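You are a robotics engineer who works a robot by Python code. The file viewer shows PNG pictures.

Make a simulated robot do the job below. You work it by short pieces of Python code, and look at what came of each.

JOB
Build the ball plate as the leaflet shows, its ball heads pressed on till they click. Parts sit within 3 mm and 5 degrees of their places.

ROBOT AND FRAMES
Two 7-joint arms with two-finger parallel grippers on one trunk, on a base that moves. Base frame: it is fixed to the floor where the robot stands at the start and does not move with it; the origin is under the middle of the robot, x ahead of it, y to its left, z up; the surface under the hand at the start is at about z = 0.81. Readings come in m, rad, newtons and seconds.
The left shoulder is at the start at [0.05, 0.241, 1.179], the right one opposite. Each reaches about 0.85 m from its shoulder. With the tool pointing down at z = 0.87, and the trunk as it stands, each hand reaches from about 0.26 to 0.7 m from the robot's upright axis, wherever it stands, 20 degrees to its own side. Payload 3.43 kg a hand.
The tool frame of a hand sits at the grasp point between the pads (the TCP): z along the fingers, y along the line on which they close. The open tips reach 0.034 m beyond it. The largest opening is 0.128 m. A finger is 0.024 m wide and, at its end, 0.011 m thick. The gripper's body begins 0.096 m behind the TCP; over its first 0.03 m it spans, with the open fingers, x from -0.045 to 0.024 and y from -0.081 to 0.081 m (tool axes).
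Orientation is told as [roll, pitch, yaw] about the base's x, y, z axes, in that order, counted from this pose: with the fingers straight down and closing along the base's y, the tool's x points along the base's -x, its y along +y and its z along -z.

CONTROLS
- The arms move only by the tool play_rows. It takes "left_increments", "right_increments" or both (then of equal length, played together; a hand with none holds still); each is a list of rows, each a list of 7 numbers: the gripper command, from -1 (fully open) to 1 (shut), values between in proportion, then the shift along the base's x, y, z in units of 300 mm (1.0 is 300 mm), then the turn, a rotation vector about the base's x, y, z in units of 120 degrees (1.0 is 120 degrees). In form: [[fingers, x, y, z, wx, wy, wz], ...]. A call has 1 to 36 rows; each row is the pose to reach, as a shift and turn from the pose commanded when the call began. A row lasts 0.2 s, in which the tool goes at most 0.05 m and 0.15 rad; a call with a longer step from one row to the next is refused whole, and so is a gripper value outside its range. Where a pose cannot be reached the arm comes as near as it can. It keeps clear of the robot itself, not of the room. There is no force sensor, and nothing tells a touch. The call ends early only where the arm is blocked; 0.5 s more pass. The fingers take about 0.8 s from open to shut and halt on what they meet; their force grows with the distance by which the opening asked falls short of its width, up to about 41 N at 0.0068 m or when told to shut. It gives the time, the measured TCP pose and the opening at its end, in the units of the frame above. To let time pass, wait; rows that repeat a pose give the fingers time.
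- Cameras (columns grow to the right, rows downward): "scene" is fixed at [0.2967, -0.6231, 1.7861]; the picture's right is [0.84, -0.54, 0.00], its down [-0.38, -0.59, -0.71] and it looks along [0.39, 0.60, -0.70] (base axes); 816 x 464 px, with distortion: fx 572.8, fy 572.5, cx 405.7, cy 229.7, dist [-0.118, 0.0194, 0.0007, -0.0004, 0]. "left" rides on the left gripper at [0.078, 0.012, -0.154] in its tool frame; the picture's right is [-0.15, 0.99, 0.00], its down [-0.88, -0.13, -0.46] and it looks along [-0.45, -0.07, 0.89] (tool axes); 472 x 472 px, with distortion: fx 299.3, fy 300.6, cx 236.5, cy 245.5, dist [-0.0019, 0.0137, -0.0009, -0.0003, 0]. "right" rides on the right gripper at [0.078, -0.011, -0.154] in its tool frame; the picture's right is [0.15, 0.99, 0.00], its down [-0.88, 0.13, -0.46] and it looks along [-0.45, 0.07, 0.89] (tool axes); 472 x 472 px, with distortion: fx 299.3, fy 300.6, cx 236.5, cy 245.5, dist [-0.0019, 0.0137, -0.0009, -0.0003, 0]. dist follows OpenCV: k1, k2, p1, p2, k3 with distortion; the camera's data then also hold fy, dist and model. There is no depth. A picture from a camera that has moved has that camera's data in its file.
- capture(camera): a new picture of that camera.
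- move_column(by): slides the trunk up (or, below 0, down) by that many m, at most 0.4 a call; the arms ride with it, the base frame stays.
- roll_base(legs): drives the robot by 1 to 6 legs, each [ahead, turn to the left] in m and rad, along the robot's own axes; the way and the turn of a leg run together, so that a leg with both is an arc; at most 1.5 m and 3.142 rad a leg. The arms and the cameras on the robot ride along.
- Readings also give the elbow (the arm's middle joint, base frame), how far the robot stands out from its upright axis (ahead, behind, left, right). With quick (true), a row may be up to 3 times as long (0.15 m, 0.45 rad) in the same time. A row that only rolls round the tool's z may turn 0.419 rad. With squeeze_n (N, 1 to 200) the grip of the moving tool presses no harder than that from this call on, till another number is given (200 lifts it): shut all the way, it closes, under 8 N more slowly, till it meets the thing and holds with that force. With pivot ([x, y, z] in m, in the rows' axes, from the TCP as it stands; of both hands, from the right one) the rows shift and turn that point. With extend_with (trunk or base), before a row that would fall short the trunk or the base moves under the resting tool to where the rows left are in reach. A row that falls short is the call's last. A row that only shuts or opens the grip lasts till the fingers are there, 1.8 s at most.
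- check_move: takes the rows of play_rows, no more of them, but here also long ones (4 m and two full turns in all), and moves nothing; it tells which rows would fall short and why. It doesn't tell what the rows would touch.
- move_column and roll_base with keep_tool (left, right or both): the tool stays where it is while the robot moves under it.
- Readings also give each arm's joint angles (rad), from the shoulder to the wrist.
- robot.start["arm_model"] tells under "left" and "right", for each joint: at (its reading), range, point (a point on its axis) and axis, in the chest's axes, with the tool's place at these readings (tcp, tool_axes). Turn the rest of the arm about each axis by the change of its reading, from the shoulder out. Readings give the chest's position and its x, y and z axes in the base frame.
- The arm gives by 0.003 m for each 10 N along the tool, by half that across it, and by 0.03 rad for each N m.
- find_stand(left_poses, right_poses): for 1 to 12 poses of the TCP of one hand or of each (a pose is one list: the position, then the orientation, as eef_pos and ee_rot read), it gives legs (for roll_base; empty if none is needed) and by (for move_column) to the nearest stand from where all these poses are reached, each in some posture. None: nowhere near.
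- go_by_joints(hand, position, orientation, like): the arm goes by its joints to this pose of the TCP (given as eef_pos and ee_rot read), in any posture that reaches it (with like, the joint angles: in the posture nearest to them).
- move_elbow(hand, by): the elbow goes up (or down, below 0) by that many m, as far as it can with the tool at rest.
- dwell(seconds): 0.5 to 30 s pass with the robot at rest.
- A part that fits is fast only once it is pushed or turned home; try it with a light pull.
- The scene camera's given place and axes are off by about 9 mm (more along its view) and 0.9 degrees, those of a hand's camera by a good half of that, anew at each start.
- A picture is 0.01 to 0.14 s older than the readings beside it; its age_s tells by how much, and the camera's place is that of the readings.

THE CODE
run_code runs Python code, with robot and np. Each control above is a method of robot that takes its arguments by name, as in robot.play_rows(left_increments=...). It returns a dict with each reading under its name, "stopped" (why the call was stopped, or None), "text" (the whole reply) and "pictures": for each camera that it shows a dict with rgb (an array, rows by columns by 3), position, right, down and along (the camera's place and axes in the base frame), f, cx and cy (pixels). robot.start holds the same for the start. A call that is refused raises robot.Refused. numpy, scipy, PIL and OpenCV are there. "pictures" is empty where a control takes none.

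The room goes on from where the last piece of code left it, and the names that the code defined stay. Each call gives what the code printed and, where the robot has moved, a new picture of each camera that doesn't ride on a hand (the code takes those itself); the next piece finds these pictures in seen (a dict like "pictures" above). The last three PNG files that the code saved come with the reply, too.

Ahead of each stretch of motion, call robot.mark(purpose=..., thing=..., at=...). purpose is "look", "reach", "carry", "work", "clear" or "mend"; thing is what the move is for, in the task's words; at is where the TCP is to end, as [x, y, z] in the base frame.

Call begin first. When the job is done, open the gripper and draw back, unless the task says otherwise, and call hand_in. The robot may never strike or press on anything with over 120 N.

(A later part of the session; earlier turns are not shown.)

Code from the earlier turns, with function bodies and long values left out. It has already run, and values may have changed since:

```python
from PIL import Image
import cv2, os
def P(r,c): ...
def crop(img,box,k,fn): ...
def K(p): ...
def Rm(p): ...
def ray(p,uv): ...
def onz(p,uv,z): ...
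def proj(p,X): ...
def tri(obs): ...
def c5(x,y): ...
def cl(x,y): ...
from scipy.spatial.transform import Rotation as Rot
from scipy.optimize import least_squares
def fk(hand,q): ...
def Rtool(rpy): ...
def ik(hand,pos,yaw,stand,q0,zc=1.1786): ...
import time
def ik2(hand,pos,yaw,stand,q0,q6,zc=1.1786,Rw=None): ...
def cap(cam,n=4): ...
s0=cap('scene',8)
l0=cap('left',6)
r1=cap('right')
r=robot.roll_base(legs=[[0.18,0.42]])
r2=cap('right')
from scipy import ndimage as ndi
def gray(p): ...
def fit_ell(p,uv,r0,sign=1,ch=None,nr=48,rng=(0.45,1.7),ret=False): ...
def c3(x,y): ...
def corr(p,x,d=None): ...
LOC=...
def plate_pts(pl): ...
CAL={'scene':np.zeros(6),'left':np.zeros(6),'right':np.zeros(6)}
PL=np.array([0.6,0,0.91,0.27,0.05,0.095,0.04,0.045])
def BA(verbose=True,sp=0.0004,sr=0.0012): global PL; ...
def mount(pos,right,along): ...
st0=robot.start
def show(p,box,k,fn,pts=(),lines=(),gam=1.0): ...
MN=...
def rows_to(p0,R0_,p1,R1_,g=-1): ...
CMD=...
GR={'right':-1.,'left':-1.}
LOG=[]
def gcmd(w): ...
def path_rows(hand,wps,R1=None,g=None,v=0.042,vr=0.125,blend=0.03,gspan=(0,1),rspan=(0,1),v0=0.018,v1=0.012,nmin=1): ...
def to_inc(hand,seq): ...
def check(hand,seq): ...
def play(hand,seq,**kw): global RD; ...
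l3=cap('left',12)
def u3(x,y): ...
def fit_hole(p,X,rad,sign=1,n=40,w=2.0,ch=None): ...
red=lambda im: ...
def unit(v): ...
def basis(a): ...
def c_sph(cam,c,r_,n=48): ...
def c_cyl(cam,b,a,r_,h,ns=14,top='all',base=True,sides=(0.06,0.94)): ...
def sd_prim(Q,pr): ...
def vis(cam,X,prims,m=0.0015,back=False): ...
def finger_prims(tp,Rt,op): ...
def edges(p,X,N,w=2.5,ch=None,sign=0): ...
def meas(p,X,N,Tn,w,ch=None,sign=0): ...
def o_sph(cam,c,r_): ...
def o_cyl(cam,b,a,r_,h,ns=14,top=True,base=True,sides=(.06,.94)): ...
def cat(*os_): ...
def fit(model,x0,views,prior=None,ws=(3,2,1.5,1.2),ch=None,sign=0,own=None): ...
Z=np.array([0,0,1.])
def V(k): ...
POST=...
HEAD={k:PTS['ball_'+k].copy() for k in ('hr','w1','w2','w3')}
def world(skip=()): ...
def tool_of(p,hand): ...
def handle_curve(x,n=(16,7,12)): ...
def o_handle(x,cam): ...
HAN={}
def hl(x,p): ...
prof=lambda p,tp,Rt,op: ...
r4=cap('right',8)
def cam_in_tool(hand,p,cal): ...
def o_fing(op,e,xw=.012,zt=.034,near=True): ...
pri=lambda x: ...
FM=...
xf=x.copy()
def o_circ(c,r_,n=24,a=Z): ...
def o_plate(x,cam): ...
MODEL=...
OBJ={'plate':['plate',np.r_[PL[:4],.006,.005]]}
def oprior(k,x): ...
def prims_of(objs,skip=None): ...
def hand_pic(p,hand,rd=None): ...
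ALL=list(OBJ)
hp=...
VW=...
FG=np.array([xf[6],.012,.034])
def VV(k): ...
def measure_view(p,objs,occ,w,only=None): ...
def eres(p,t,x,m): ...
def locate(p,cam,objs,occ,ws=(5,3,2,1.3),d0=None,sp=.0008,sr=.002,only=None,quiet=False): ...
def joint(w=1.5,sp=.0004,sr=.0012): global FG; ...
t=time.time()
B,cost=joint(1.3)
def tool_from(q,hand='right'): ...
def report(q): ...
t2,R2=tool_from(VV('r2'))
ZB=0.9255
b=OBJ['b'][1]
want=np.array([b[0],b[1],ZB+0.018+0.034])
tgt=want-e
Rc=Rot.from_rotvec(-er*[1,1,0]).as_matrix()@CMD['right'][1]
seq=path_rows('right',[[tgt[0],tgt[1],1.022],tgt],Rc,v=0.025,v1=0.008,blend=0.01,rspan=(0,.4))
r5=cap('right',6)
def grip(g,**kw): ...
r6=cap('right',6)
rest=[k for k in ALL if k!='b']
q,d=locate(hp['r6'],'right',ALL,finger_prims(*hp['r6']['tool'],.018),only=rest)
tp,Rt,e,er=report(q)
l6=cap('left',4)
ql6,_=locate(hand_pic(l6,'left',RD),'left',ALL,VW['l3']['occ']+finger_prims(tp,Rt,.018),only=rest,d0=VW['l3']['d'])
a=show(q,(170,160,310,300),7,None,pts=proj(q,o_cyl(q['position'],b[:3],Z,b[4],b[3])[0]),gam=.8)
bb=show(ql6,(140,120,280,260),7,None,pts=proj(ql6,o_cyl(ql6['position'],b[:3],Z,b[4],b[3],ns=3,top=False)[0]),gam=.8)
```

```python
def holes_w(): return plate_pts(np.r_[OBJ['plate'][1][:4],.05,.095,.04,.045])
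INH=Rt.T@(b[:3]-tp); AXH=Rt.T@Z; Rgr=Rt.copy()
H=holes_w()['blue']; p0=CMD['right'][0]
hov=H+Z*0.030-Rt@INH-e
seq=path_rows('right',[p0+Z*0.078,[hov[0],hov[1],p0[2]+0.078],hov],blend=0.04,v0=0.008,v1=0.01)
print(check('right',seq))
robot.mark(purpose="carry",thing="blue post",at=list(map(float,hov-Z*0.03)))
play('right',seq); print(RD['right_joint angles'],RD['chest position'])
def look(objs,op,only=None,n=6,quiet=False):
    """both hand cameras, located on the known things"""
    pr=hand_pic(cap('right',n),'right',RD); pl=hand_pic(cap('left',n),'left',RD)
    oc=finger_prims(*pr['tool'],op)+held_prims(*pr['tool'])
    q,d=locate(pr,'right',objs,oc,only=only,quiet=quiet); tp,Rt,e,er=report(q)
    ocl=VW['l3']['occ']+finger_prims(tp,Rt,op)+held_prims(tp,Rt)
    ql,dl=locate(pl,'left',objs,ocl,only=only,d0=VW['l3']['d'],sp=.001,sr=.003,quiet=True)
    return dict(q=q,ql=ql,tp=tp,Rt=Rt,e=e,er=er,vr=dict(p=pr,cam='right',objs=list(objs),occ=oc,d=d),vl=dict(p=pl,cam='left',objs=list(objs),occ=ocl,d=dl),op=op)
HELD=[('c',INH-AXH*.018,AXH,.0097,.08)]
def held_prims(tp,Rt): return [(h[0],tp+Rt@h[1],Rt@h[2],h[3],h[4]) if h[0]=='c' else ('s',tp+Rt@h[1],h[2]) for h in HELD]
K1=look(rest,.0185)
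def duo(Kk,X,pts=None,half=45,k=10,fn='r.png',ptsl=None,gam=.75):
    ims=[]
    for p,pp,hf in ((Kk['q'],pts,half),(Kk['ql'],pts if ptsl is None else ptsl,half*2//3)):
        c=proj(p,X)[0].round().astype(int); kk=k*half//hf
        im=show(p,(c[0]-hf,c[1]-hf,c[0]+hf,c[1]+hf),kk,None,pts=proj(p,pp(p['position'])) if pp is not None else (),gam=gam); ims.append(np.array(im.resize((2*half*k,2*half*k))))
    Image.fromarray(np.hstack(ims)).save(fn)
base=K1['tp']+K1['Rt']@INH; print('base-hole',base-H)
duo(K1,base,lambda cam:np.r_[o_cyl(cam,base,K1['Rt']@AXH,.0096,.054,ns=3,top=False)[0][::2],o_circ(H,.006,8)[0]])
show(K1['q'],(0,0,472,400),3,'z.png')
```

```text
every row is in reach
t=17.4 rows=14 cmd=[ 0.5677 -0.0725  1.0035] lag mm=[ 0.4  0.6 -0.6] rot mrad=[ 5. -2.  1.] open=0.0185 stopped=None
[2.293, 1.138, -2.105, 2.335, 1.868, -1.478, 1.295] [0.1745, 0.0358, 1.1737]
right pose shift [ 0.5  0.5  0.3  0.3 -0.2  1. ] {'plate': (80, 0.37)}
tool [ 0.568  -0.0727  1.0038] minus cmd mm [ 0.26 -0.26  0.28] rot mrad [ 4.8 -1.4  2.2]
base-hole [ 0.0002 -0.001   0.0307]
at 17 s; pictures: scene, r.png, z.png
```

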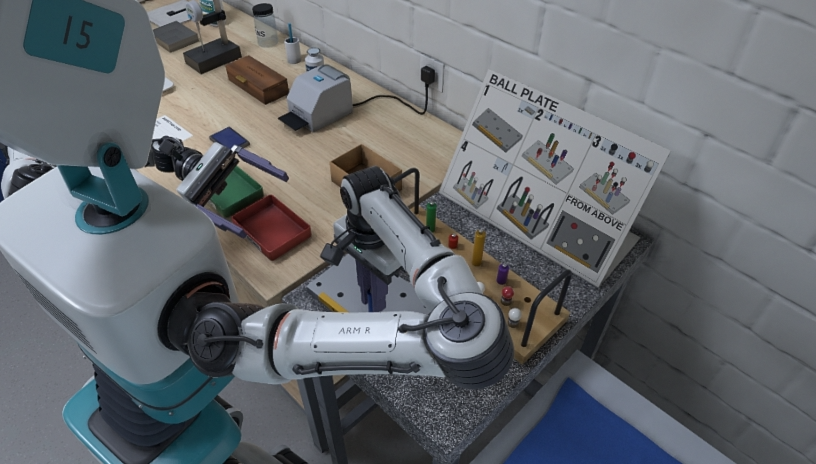

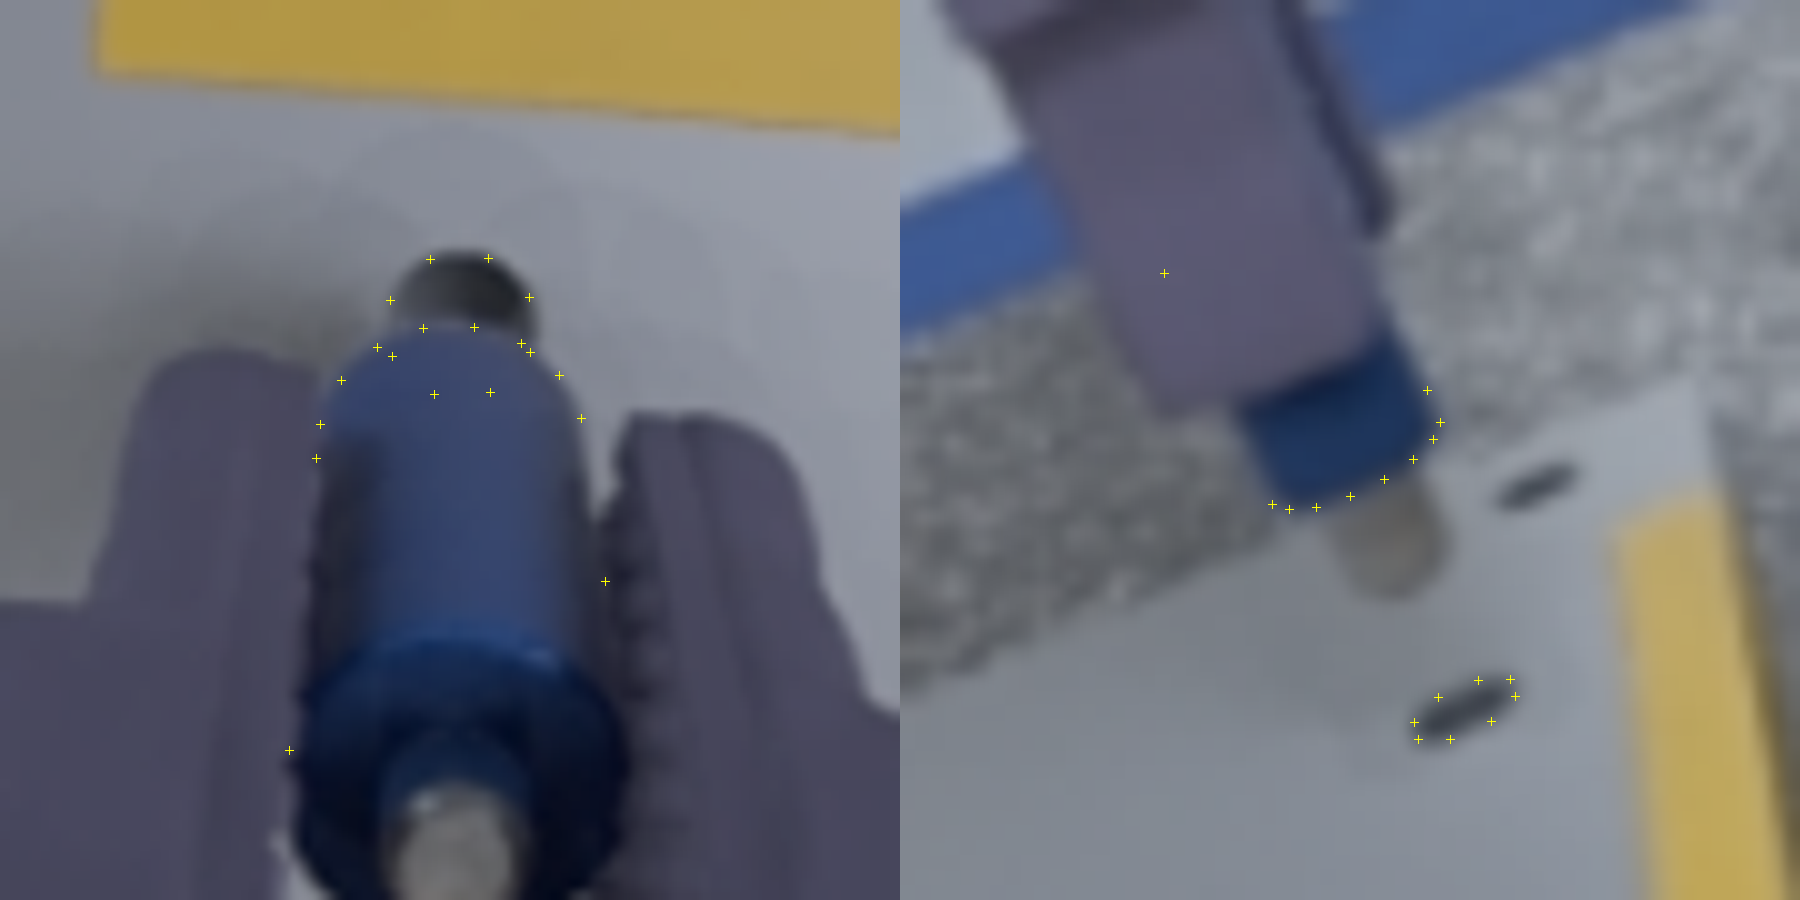

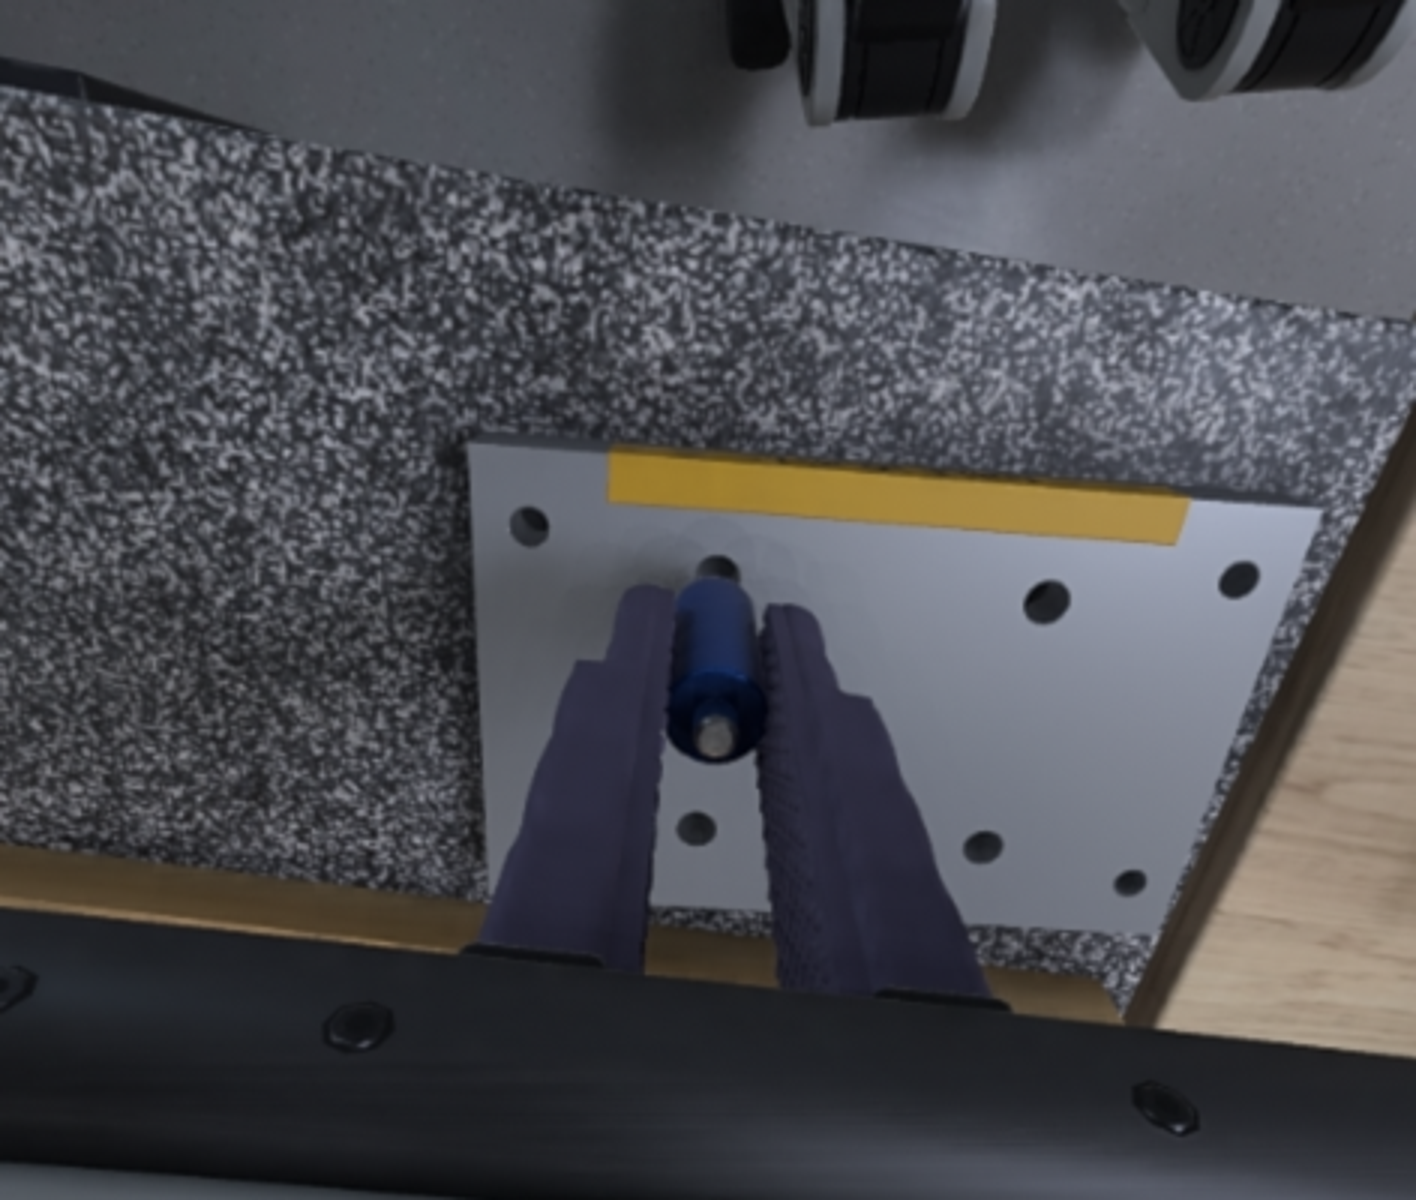

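```python
VW['r7']=K1['vr']; VW['l7']=K1['vl']
B,cost=joint(1.3); print(cost)
for k in [('c','right'),'fg',('o','plate'),('d','r7'),('d','r5'),('d','r4'),('d','r2'),('o','b')]: print(k,(B[k][0]*1000).round(2),(B[k][1][:6]*1000).round(1))
K1['q']=VV('r7'); K1['ql']=VV('l7'); K1['tp'],K1['Rt'],K1['e'],K1['er']=report(K1['q'])
H=holes_w()['blue']
q6,_=locate(hp['r6'],'right',ALL,finger_prims(*hp['r6']['tool'],.018),only=rest,quiet=True); t6,R6=tool_from(q6); INH=R6.T@(OBJ['b'][1][:3]-t6); AXH=R6.T@Z
base=K1['tp']+K1['Rt']@INH; print('by grip geometry: base-hole',(base-H)*1000,'axis',K1['Rt']@AXH)
def axis_of(x): return unit([x[3],x[4],1])
def fit_post(Kk,base,ax,h,r_=.0096,prims=()):
    fp=finger_prims(Kk['tp'],Kk['Rt'],Kk['op']+.002)
    def own(x,cam,X): return np.ones(len(X),bool)
    def model(x,cam): return o_cyl(cam,x[:3],axis_of(x),x[5],h,ns=16,sides=(0.03,0.97))
    x0=np.r_[base,ax[:2],r_]
    x,info,M=fit(model,x0,[(Kk['q'],fp+list(prims)),(Kk['ql'],fp+VW['l3']['occ']+list(prims))],prior=lambda x:(x-x0)/np.array([.002,.002,.001,.02,.02,.0003]),ws=(2,1.5,1.2))
    return x,info
x,info=fit_post(K1,base,K1['Rt']@AXH,.054); print('seen: base-hole',(x[:3]-H)*1000,x[3:],info)
xp,info,_=fit(lambda y,cam:o_cyl(cam,y[:3],Z,y[3],.012,ns=6,top=False,sides=(.2,.7)),np.r_[x[:3]-Z*.012,.0055],[(K1['ql'],[])],prior=lambda y:(y[:3]-(x[:3]-Z*.012))/[.002,.002,.005]); print('pin',(xp[:3]-H)*1000,xp[3],info)
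c,sc=fit_hole(K1['q'],holes_w()['red'],.006); print(c-proj(K1['q'],holes_w()['red']))
for k in ('FR','red','FL','purple','green','BL'):
    c,el,pts=fit_ell(K1['q'],proj(K1['q'],holes_w()[k])[0],7,ret=True); W=onz(K1['q'],pts,H[2]); print(k,(onz(K1['q'],c,H[2])[0]-holes_w()[k])*1000,2000*np.linalg.norm(W-W.mean(0),axis=1).mean())
```

```text
506.255843973397
('c', 'right') [-1.93  3.67  5.64 -4.52  3.8   5.7 ] [0.2 0.3 0.5 1.  0.9 0.8]
fg [ 0.37 11.71 33.9 ] [0.1 0.1 0.6]
('o', 'plate') [592.93 -17.37 921.11 286.96   5.97   5.05] [0.3 0.2 0.5 0.8 0.  0. ]
('d', 'r7') [ 0.31  0.2   0.23  0.46 -0.61  0.54] [0.3 0.3 0.3 0.9 0.9 0.7]
('d', 'r5') [-0.1   0.66 -0.34  0.69  0.07 -0.18] [0.2 0.3 0.2 0.9 0.9 0.7]
('d', 'r4') [-0.02 -0.4   0.28  0.02  0.81  1.15] [0.3 0.3 0.2 0.9 0.8 0.7]
('d', 'r2') [-0.09 -0.22 -0.15 -0.64 -0.36 -2.09] [0.3 0.3 0.2 0.8 0.8 0.6]
('o', 'b') [ 837.46 -187.08  925.92   53.34    9.8 ] [0.3 0.3 0.6 0.3 0. ]
tool [ 0.5678 -0.073   1.0038] minus cmd mm [ 0.12 -0.52  0.26] rot mrad [ 5.  -1.8  1.7]
by grip geometry: base-hole [ 0.1899 -0.9779 30.819 ] axis [0.0008 0.0004 1.    ]
seen: base-hole [-0.1552 -1.1842 30.488 ] [0.0151 0.0011 0.0095] [(25, 0.09), (19, 0.11)]
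pin [ 0.1385 -0.9449 17.0452] 0.005780167724084201 [(27, 0.1)]
[[-0.0955  0.0208]]
FR [-0.0287  0.0591  0.    ] 10.338668983694506
red [-0.0181 -0.0611  0.    ] 12.353909063444767
FL [ 0.0033 -0.0804  0.    ] 10.338941654830334
purple [-0.1613 -0.0918  0.    ] 12.291678809040521
green [ 0.0335 -0.0658  0.    ] 12.295094207501622
BL [0.0284 0.0135 0.    ] 10.190581163411562
at 17 s; pictures: none, as the robot has not moved
```

```python
def go_down(dxy,dz,steps,R1=None,hold=0,**kw):
    """sideways correction within the first step(s), then straight down by the given step lengths (scaled to dz)"""
    p0,Ra=CMD['right']; R1=Ra if R1 is None else R1; f=np.cumsum(steps)/np.sum(steps)
    seq=[(GR['right'],p0+np.array([dxy[0],dxy[1],-dz*t]),R1) for t in f]
    return play('right',seq+[seq[-1]]*hold,**kw)
robot.mark(purpose="carry",thing="blue post",at=list(map(float,CMD['right'][0]+[0,.001,-.0305])))
go_down([-0.0001,0.001],0.0305+0.002,[7,6,4,4,4,4,3.5])
K2=look(rest,.0185)
base=K2['tp']+K2['Rt']@INH; print('base-hole',(base-H)*1000)
x,info=fit_post(K2,base,K2['Rt']@AXH,.054); print('seen: base-hole',(x[:3]-H)*1000,x[3:],info)
duo(K2,base,lambda cam:o_cyl(cam,H,Z,.0096,.054,ns=3,top=False)[0][::2])
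```

```text
t=19.1 rows=7 cmd=[ 0.5676 -0.0715  0.971 ] lag mm=[-1.1 -0.2  2.4] rot mrad=[ 5. -2.  1.] open=0.0185 stopped=None
right pose shift [ 0.3 -0.6  0.8 -0.8 -1.2  0.2] {'plate': (63, 0.36)}
tool [ 0.5671 -0.0723  0.9739] minus cmd mm [-0.46 -0.81  2.9 ] rot mrad [ 4.2 -3.6  2.3]
base-hole [-0.3927 -0.301   0.9546]
seen: base-hole [-0.39   -0.4588  0.3849] [0.0069 0.0011 0.0096] [(24, 0.1), (19, 0.1)]
at 19 s; pictures: scene, r.png
```

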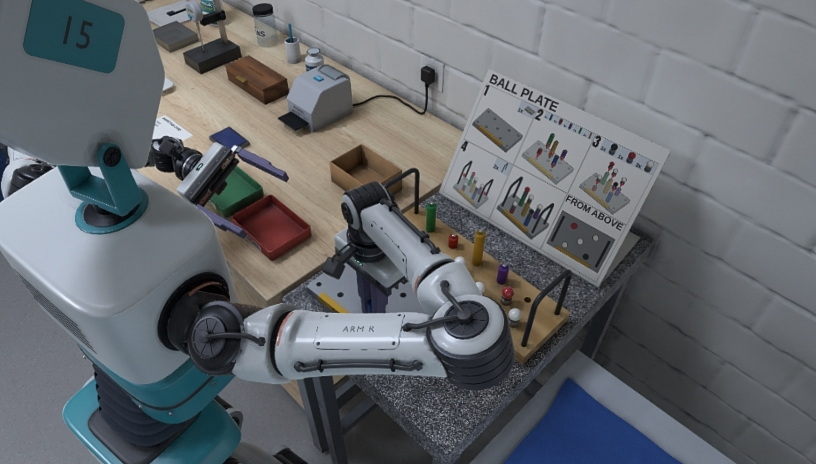

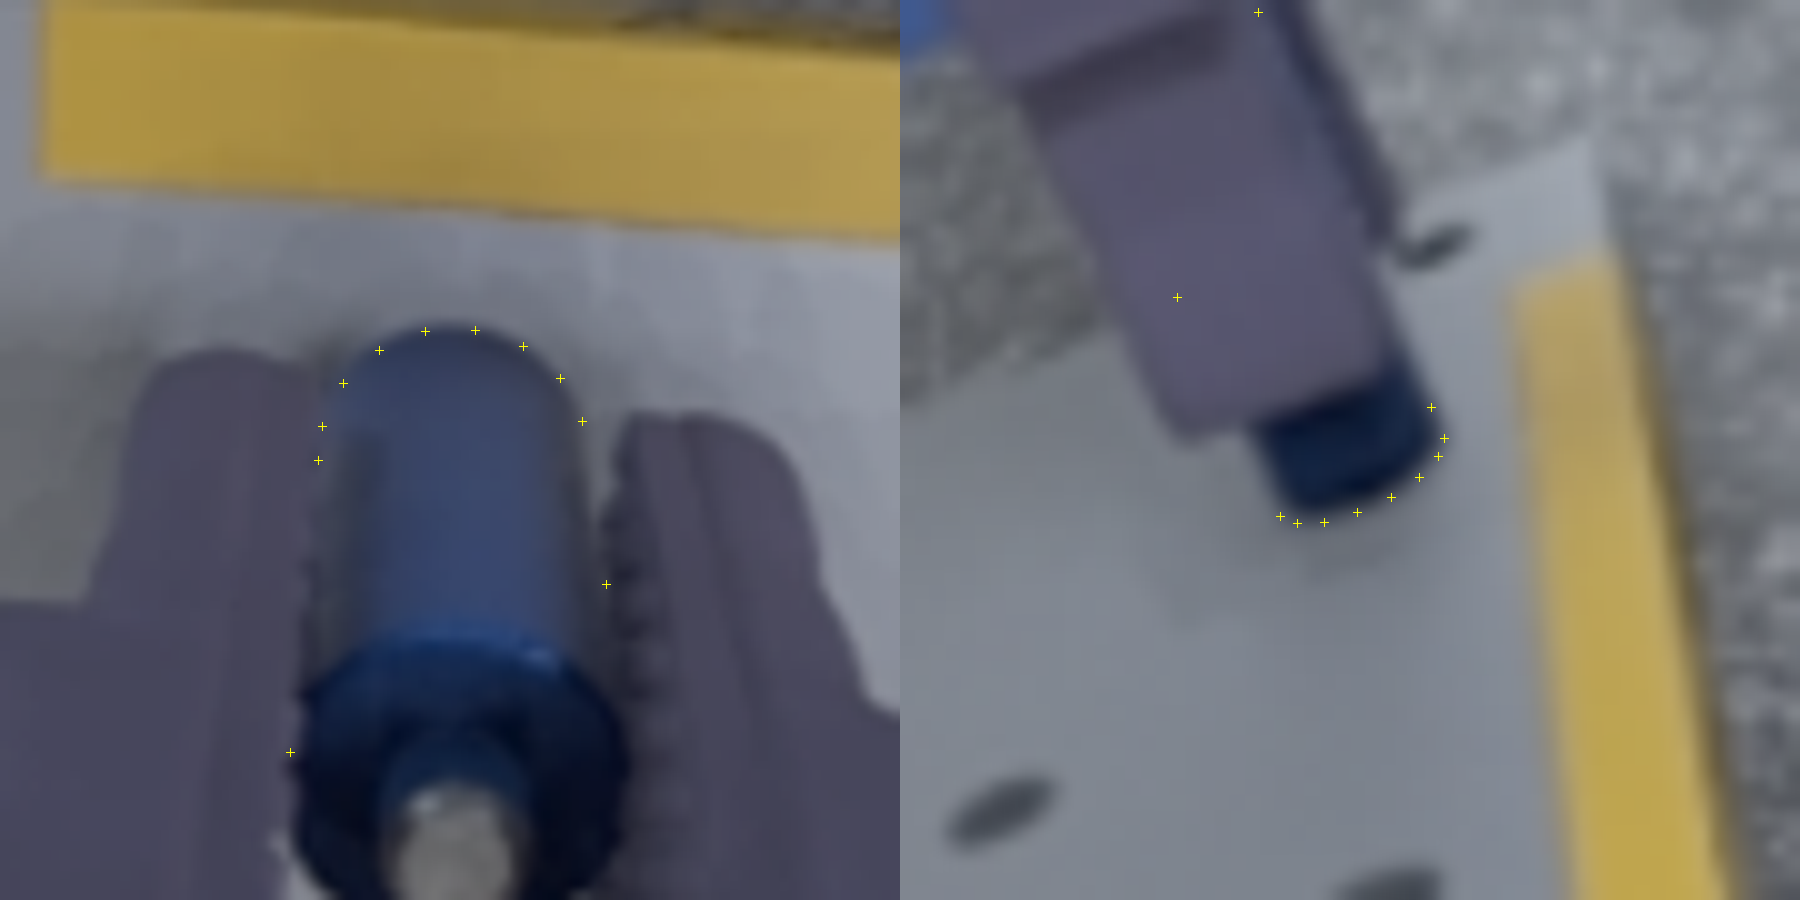

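```python
robot.mark(purpose="work",thing="blue post",at=list(map(float,K2['tp'])))
go_down([0,0],0.005,[1,1])
K3=look(rest,.0185)
base=K3['tp']+K3['Rt']@INH; print('base-hole',(base-H)*1000)
x,info=fit_post(K3,base,K3['Rt']@AXH,.054); print('seen: base-hole',(x[:3]-H)*1000,x[3:],info)
def shift(pa,pb,box):
    """sub-pixel image shift of a patch from picture a to b"""
    ga,gb=[cv2.GaussianBlur(gray(p),(0,0),0.7) for p in (pa,pb)]; ys,xs=np.mgrid[box[1]:box[3],box[0]:box[2]]; a=ga[ys,xs]; sb=ndi.spline_filter(gb,3)
    def f(s):
        b_=ndi.map_coordinates(sb,[ys+s[1],xs+s[0]],order=3,prefilter=False); return (b_*s[2]+s[3]-a).ravel()
    best=min(((i,j,1,0) for i in range(-8,9,2) for j in range(-8,9,2)),key=lambda s:f(s).std())
    r_=least_squares(f,np.array(best,float),diff_step=None,x_scale=[1,1,.1,10]); return r_.x[:2].round(2),round(r_.fun.std(),2)
def bx(p,X,h): c=proj(p,X)[0].round().astype(int); return (c[0]-h,c[1]-h,c[0]+h+1,c[1]+h+1)
print('left: post foot',shift(K2['ql'],K3['ql'],bx(K2['ql'],H+Z*.004,9)),'hole',shift(K2['ql'],K3['ql'],bx(K2['ql'],holes_w()['red'],9)))
print('right: hole',shift(K2['q'],K3['q'],bx(K2['q'],holes_w()['red'],14)),shift(K2['q'],K3['q'],bx(K2['q'],holes_w()['FR'],12)),'stud',shift(K2['q'],K3['q'],bx(K2['q'],H+Z*.06,10)))
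duo(K3,base,lambda cam:o_cyl(cam,H,Z,.0096,.054,ns=3,top=False)[0][::2])
```

```text
t=19.6 rows=2 cmd=[ 0.5676 -0.0715  0.966 ] lag mm=[-1.2 -0.2  7.4] rot mrad=[ 4. -4.  1.] open=0.0185 stopped=None
right pose shift [ 0.3 -0.6  0.8 -0.6 -1.5  0.2] {'plate': (63, 0.4)}
tool [ 0.567  -0.0722  0.9739] minus cmd mm [-0.57 -0.71  7.87] rot mrad [ 3.2 -5.9  2.4]
base-hole [-0.3858 -0.2599  0.9315]
seen: base-hole [-0.3922 -0.4239  0.4171] [0.0039 0.0015 0.0096] [(24, 0.1), (19, 0.09)]
left: post foot (array([-0.29,  0.22]), np.float64(0.89)) hole (array([-0.34,  0.17]), np.float64(0.42))
right: hole (array([0.06, 0.05]), np.float64(0.58)) (array([-0.02, -0.  ]), np.float64(0.62)) stud (array([-0.02,  0.02]), np.float64(0.56))
at 20 s; pictures: scene, r.png
```

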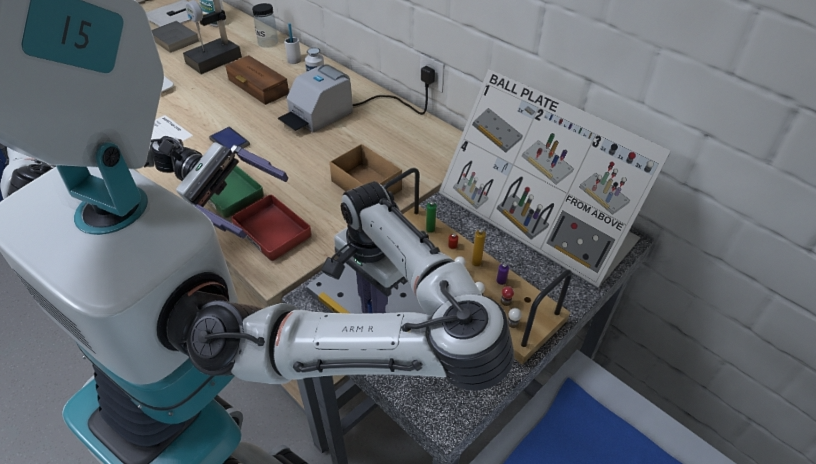

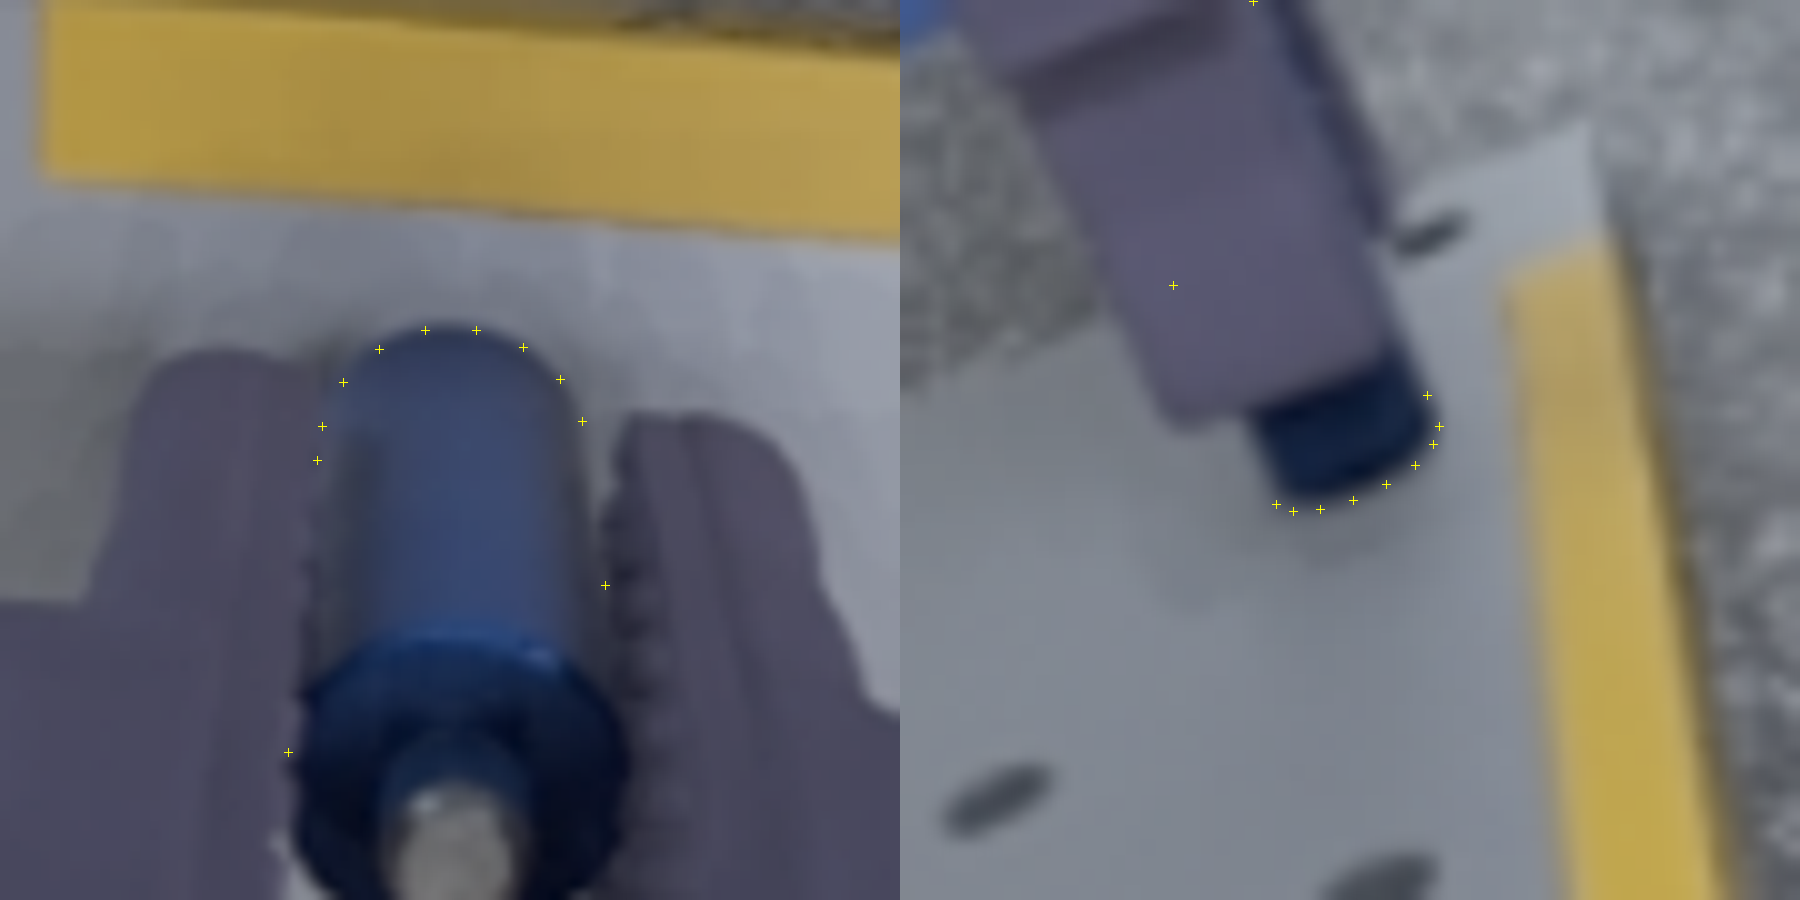

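```python
def grip_pts(op,held=True):
    P_=[]
    for sg in (1,-1):
        for z in np.r_[np.linspace(-.096,.034,27)]:
            t=.012 if z>-.008 else .021
            for xx in (-.012,-.006,0,.006,.012):
                for yy in (0,t/2,t): P_.append((xx,sg*(op/2+yy),z))
    for xx in np.linspace(-.045,.024,10):
        for yy in np.linspace(-.081,.081,21): P_.append((xx,yy,-.096))
    for xx in (.05,.08,.1):
        for yy in (-.035,-.01,.015): P_.append((xx,yy,-.135))
    return np.array(P_)
def held_pts():
    P_=[]
    for h in HELD:
        if h[0]=='c':
            for t in np.linspace(0,h[4],max(3,int(h[4]/.008))): P_.append(o_circ(h[1]+h[2]*t,h[3],10,unit(h[2]))[0])
    return np.concatenate(P_) if P_ else np.zeros((0,3))
def clearance(seq,objs,start=0,op=None):
    prev=(GR['right'],*CMD['right']); out={}
    for i,cur in enumerate(seq):
        for t in (.33,.66,1):
            p=prev[1]+(cur[1]-prev[1])*t; o=op if op else (1-(prev[0]+(cur[0]-prev[0])*t))*.064
            Q=p+np.r_[grip_pts(o),held_pts()]@cur[2].T
            if i>=start:
                for k in objs:
                    d_=min(sd_prim(Q,pr).min() for pr in prims_of([k])); out[k]=min(out.get(k,9),d_)
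        prev=cur
    return {k:round(v*1000,1) for k,v in out.items() if v<.02}
def planned(fn):
    """rows of several stretches in a row, without moving"""
    keep=(GR['right'],[CMD['right'][0].copy(),CMD['right'][1].copy()]); seq=[]
    for f in fn:
        seq+=f(); GR['right']=seq[-1][0]; CMD['right']=[seq[-1][1].copy(),seq[-1][2].copy()]
    GR['right'],CMD['right']=keep; return seq
def row(dp=(0,0,0),g=None): return lambda:[(GR['right'] if g is None else g,CMD['right'][0]+dp,CMD['right'][1].copy())]
RG=CMD['right'][1].copy(); EB=np.array([0.0,0.0003,-0.0005])
def leave_and_reach(thing,nxt,ease,op_rel,zclear,want,op,R1=None,e_=None,objs=None,go=True,zc2=None,blend=0.035,thing2=None):
    R1=RG if R1 is None else R1; tgt=want-(EB if e_ is None else e_)
    s1=planned([row((0,0,ease)),row(g=gcmd(op_rel))] if ease>0 else [row(g=gcmd(op_rel))])
    p0=s1[-1][1]
    mk=lambda:path_rows('right',[[p0[0],p0[1],zclear],[tgt[0],tgt[1],zc2 or zclear],tgt],R1,g=gcmd(op),blend=blend,v0=.014,v1=.008,gspan=(.25,.7),rspan=(.15,.75))
    full=planned([lambda:s1,mk]); print('clearance',clearance(full,objs or ALL,start=len(s1)+1),check('right',full))
    if not go: return
    robot.mark(purpose="clear",thing=thing,at=list(map(float,p0))); play('right',s1)
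    robot.mark(purpose="reach",thing=nxt,at=list(map(float,want))); play('right',mk())
OBJ['b'][1][:3]=H; HELD=[]
ZB=np.mean([OBJ[k][1][2] for k in 'pyrg']); print(ZB)
o=OBJ['r'][1]
leave_and_reach("blue post","red post",.007,.036,1.045,np.array([o[0],o[1],ZB+.006+.034]),.036)
K4=look([k for k in ALL],.036); print('post in tool',K4['Rt'].T@(o[:3]-K4['tp'])*1000)
show(K4['q'],(100,60,380,320),4,'r.png',gam=.8); show(K4['ql'],(140,130,340,300),6,'l.png',gam=.8)
```

```text
0.9253117905823594
Traceback (most recent call last):
  File "code26", line 51, in <module>
    leave_and_reach("blue post","red post",.007,.036,1.045,np.array([o[0],o[1],ZB+.006+.034]),.036)
    ~~~~~~~~~~~~~~~^^^^^^^^^^^^^^^^^^^^^^^^^^^^^^^^^^^^^^^^^^^^^^^^^^^^^^^^^^^^^^^^^^^^^^^^^^^^^^^^
  File "code26", line 44, in leave_and_reach
    full=planned([lambda:s1,mk]); print('clearance',clearance(full,objs or ALL,start=len(s1)+1),check('right',full))
                                                    ~~~~~~~~~^^^^^^^^^^^^^^^^^^^^^^^^^^^^^^^^^^
  File "code26", line 28, in clearance
    d_=min(sd_prim(Q,pr).min() for pr in prims_of([k])); out[k]=min(out.get(k,9),d_)
ValueError: min() iterable argument is empty
at 20 s; pictures: none, as the robot has not moved
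```

```python
def clearance(seq,objs,start=0,op=None):
    prev=(GR['right'],*CMD['right']); out={}; PR={k:prims_of([k]) for k in objs}
    for i,cur in enumerate(seq):
        for t in (.33,.66,1):
            p=prev[1]+(cur[1]-prev[1])*t; o=op if op else (1-(prev[0]+(cur[0]-prev[0])*t))*.064
            Q=p+np.r_[grip_pts(o),held_pts()]@cur[2].T
            if i>=start:
                for k in objs:
                    if PR[k]: out[k]=min(out.get(k,9),min(sd_prim(Q,pr).min() for pr in PR[k]))
        prev=cur
    return {k:round(float(v)*1000,1) for k,v in out.items() if v<.02}
o=OBJ['r'][1]
leave_and_reach("blue post","red post",.007,.036,1.045,np.array([o[0],o[1],ZB+.006+.034]),.036,go=False)
```

```text
clearance {'b': 7.9, 'y': 15.9, 'r': 7.9, 'g': 16.6} every row is in reach
at 20 s; pictures: scene
```

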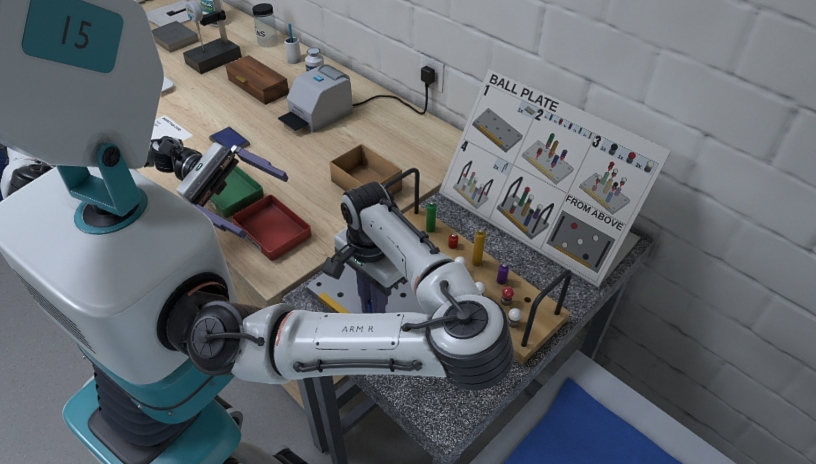

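```python
leave_and_reach("blue post","red post",.007,.036,1.045,np.array([o[0],o[1],ZB+.006+.034]),.036,zc2=1.03)
K4=look([k for k in ALL],.036); print('post in tool',K4['Rt'].T@(o[:3]-K4['tp'])*1000)
show(K4['q'],(100,60,380,320),4,'r.png',gam=.8); show(K4['ql'],(140,130,340,300),6,'l.png',gam=.8)
```

```text
clearance {'b': 7.9, 'y': 15.8, 'r': 7.9, 'g': 16.6} every row is in reach
t=20.3 rows=2 cmd=[ 0.5676 -0.0715  0.973 ] lag mm=[-1.7  0.2  0.5] rot mrad=[ 4. -4.  1.] open=0.0358 stopped=None
t=23.1 rows=12 cmd=[0.7973 0.0033 0.9658] lag mm=[-1.  -0.3  1.5] rot mrad=[ 3. -2.  1.] open=0.0358 stopped=None
right pose shift [-0.2 -0.6 -0.1  1.6 -2.9  1.5] {'p': (35, 0.1), 'y': (24, 0.41), 'r': (44, 0.3), 'g': (27, 0.28), 'w1': (24, 0.23), 'w2': (12, 0.6), 'hb': (21, 0.22), 'HL': (10, 0.28)}
tool [0.7957 0.0024 0.9676] minus cmd mm [-1.66 -0.97  1.81] rot mrad [ 4.6 -5.2  3. ]
post in tool [-1.6777  0.9667 42.1815]
at 23 s; pictures: scene, r.png, l.png
```

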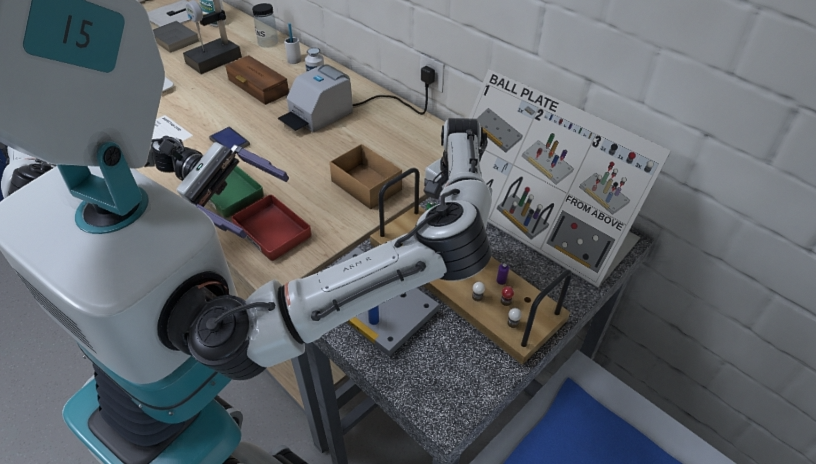

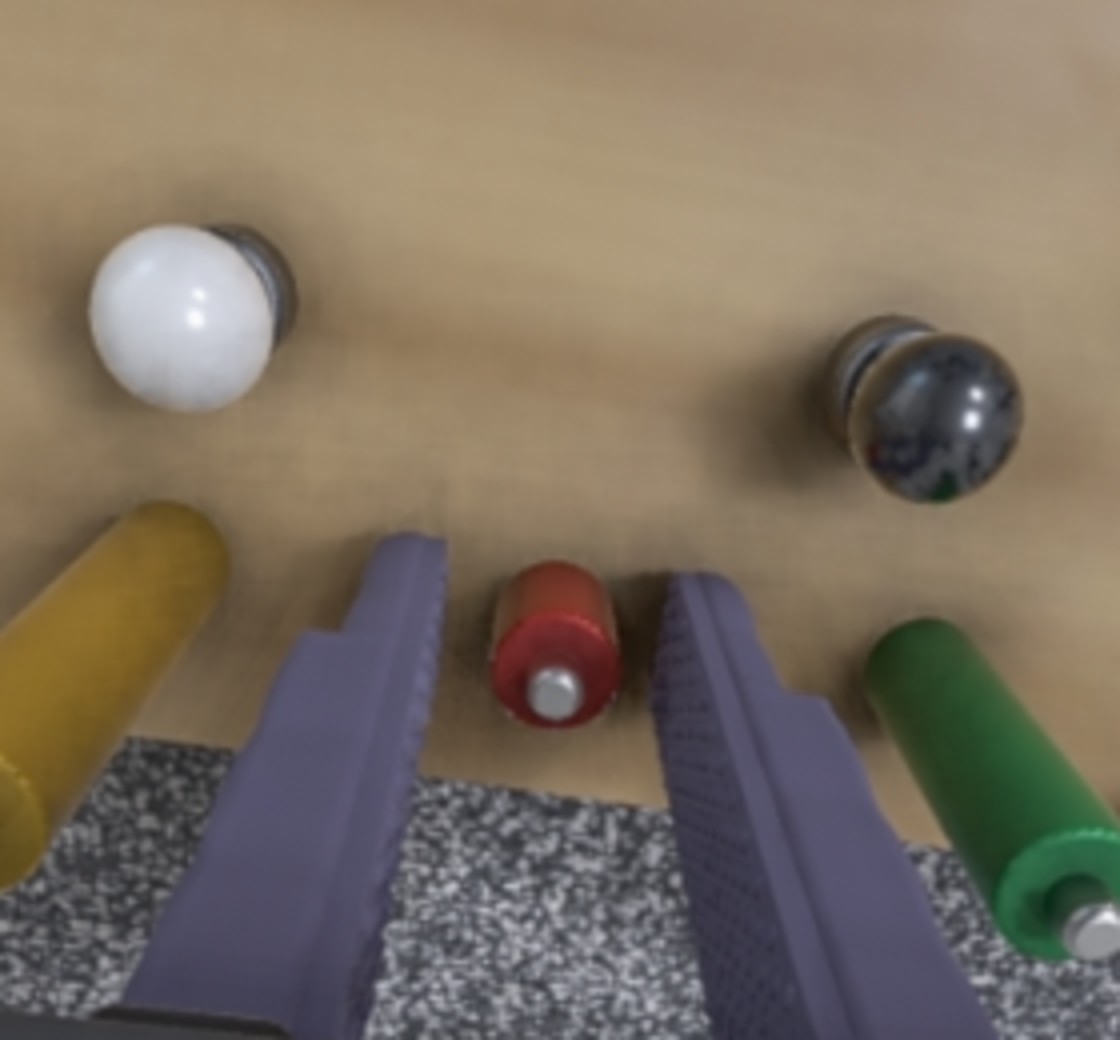

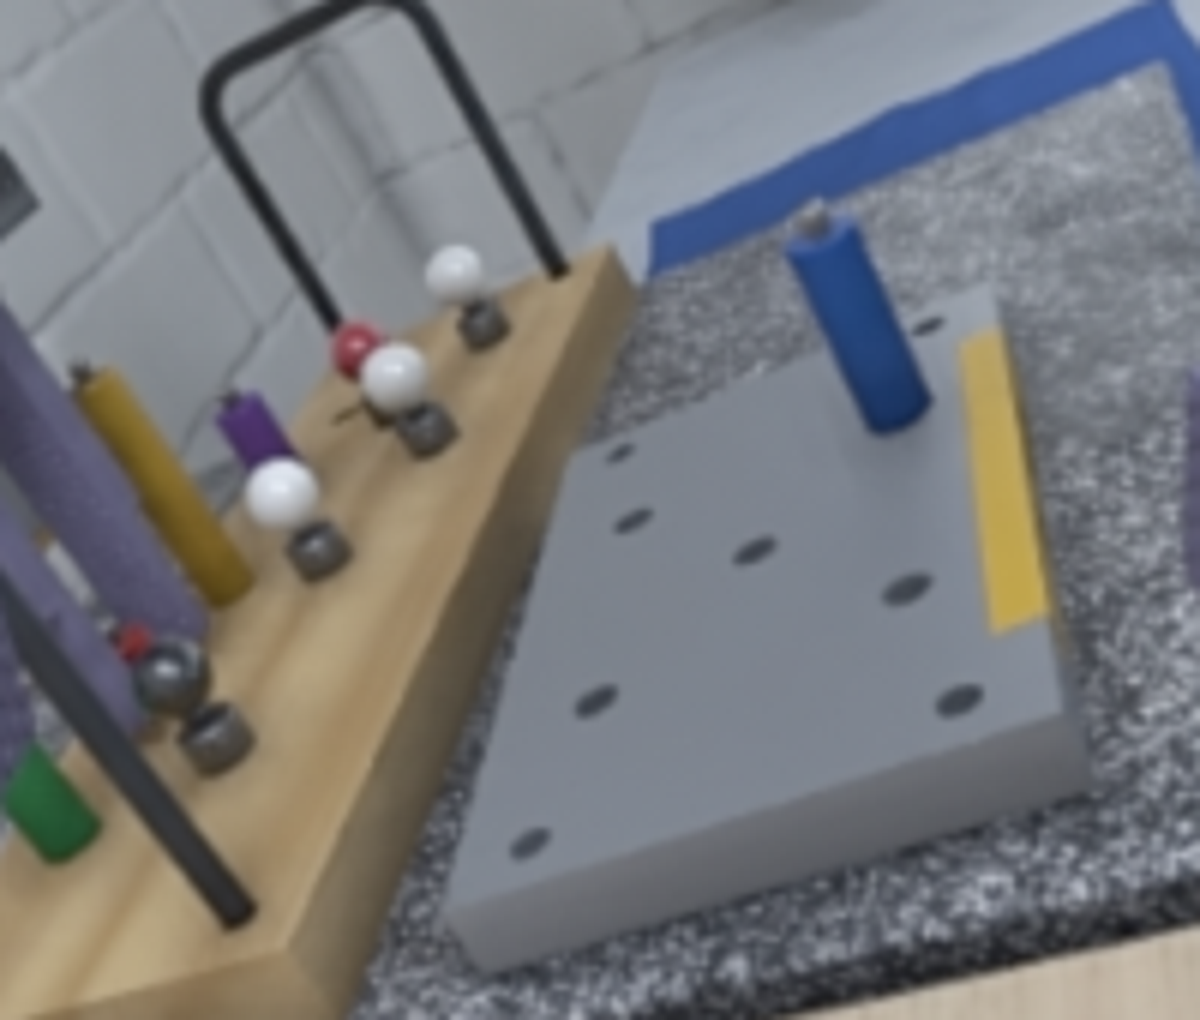

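```python
ONB=[k for k in ALL if k!='b']
def addview(name,Kk,objs,left=False):
    v=dict(Kk['vl' if left else 'vr']); v['occ']=v['occ']+prims_of([k for k in v['objs'] if k not in objs]); v['objs']=list(objs); VW[name]=v
def freeze(k):
    """a part has left its place: the older views keep a copy of it"""
    OBJ[k+'0']=[OBJ[k][0],ORIG[k].copy()]
    for v in VW.values(): v['objs']=[k+'0' if o_==k else o_ for o_ in v['objs']]
ORIG={'b':B[('o','b')][0].copy()}; ORIG['b'][:3]=[0.83746,-0.18708,0.92592]; freeze('b')
addview('r8',K4,ONB); B,cost=joint(1.3); print(cost)
for k in [('c','right'),('o','plate'),('d','r8'),('o','r'),('o','g'),('o','hb'),('o','b0')]: print(k,(B[k][0]*1000).round(2),(B[k][1][:6]*1000).round(1))
K4['q']=VV('r8'); K4['tp'],K4['Rt'],K4['e'],K4['er']=report(K4['q'])
def close_on(Kk,X,want_in_tool,op_mid,objs,only,**kw):
    dp=X-Kk['Rt']@np.array(want_in_tool)-Kk['tp']; print('centering mm',(dp*1000).round(2))
    assert np.linalg.norm(dp)<.005
    s=planned([row(dp,gcmd(op_mid)),row(g=1)]) if np.linalg.norm(dp[:2])>.0005 or abs(dp[2])>.0015 else planned([row(g=1)])
    play('right',s,**kw); return look(objs,RD['right_opening'],only=only)
o=OBJ['r'][1]
K5=close_on(K4,o[:3],[0,0,.040],.030,ALL,[k for k in ALL if k!='r'])
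INH=K5['Rt'].T@(o[:3]-K5['tp']); AXH=K5['Rt'].T@Z; print('in hand',INH*1000)
x,info=fit_post(K5,o[:3],Z,o[3],prims=prims_of([k for k in ALL if k!='r'])); print('seen',(x[:3]-o[:3])*1000,x[3:],info)
duo(K5,o[:3]+Z*.01,lambda cam:o_cyl(cam,o[:3],Z,o[4],o[3],ns=3)[0][::2])
```

```text
558.7048057254165
('c', 'right') [-1.94  3.62  5.54 -5.02  3.86  5.58] [0.2 0.3 0.5 0.9 0.8 0.8]
('o', 'plate') [592.91 -17.31 921.15 286.84   5.97   5.05] [0.3 0.2 0.5 0.7 0.  0. ]
('d', 'r8') [ 0.07 -0.23  0.06  0.19 -1.14  0.91] [0.2 0.2 0.2 0.9 1.  0.7]
('o', 'r') [797.31   3.73 925.62  24.11   9.65] [0.3 0.2 0.6 0.3 0. ]
('o', 'g') [784.1   67.3  925.46  69.4    9.55] [0.3 0.3 0.6 0.3 0.1]
('o', 'hb') [742.46  38.26 953.08  10.86] [0.3 0.2 0.6 0.1]
('o', 'b0') [ 837.45 -187.05  925.96   53.29    9.81] [0.3 0.2 0.6 0.3 0. ]
tool [0.7957 0.0025 0.9677] minus cmd mm [-1.67 -0.84  1.84] rot mrad [ 3.2 -3.4  2.4]
centering mm [ 1.51  1.34 -2.04]
t=23.8 rows=2 cmd=[0.7988 0.0047 0.9638] lag mm=[ 0.4 -0.7  0.7] rot mrad=[ 3. -2.  1.] open=0.0186 stopped=None
right pose shift [-0.6  0.2  0.4 -1.1 -0.7  0.2] {'p': (33, 0.1), 'y': (44, 0.35), 'g': (45, 0.2), 'w1': (24, 0.22), 'w2': (10, 0.1), 'hb': (19, 0.34), 'HL': (9, 0.23)}
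tool [0.7986 0.0039 0.9648] minus cmd mm [-0.26 -0.78  0.99] rot mrad [ 2.  -3.2  1.6]
in hand [ 1.3654  0.2921 39.147 ]
seen [ 0.4584 -0.0408 -0.3781] [0.0084 0.0037 0.0096] [(22, 0.11), (5, 0.3)]
at 24 s; pictures: scene, r.png
```

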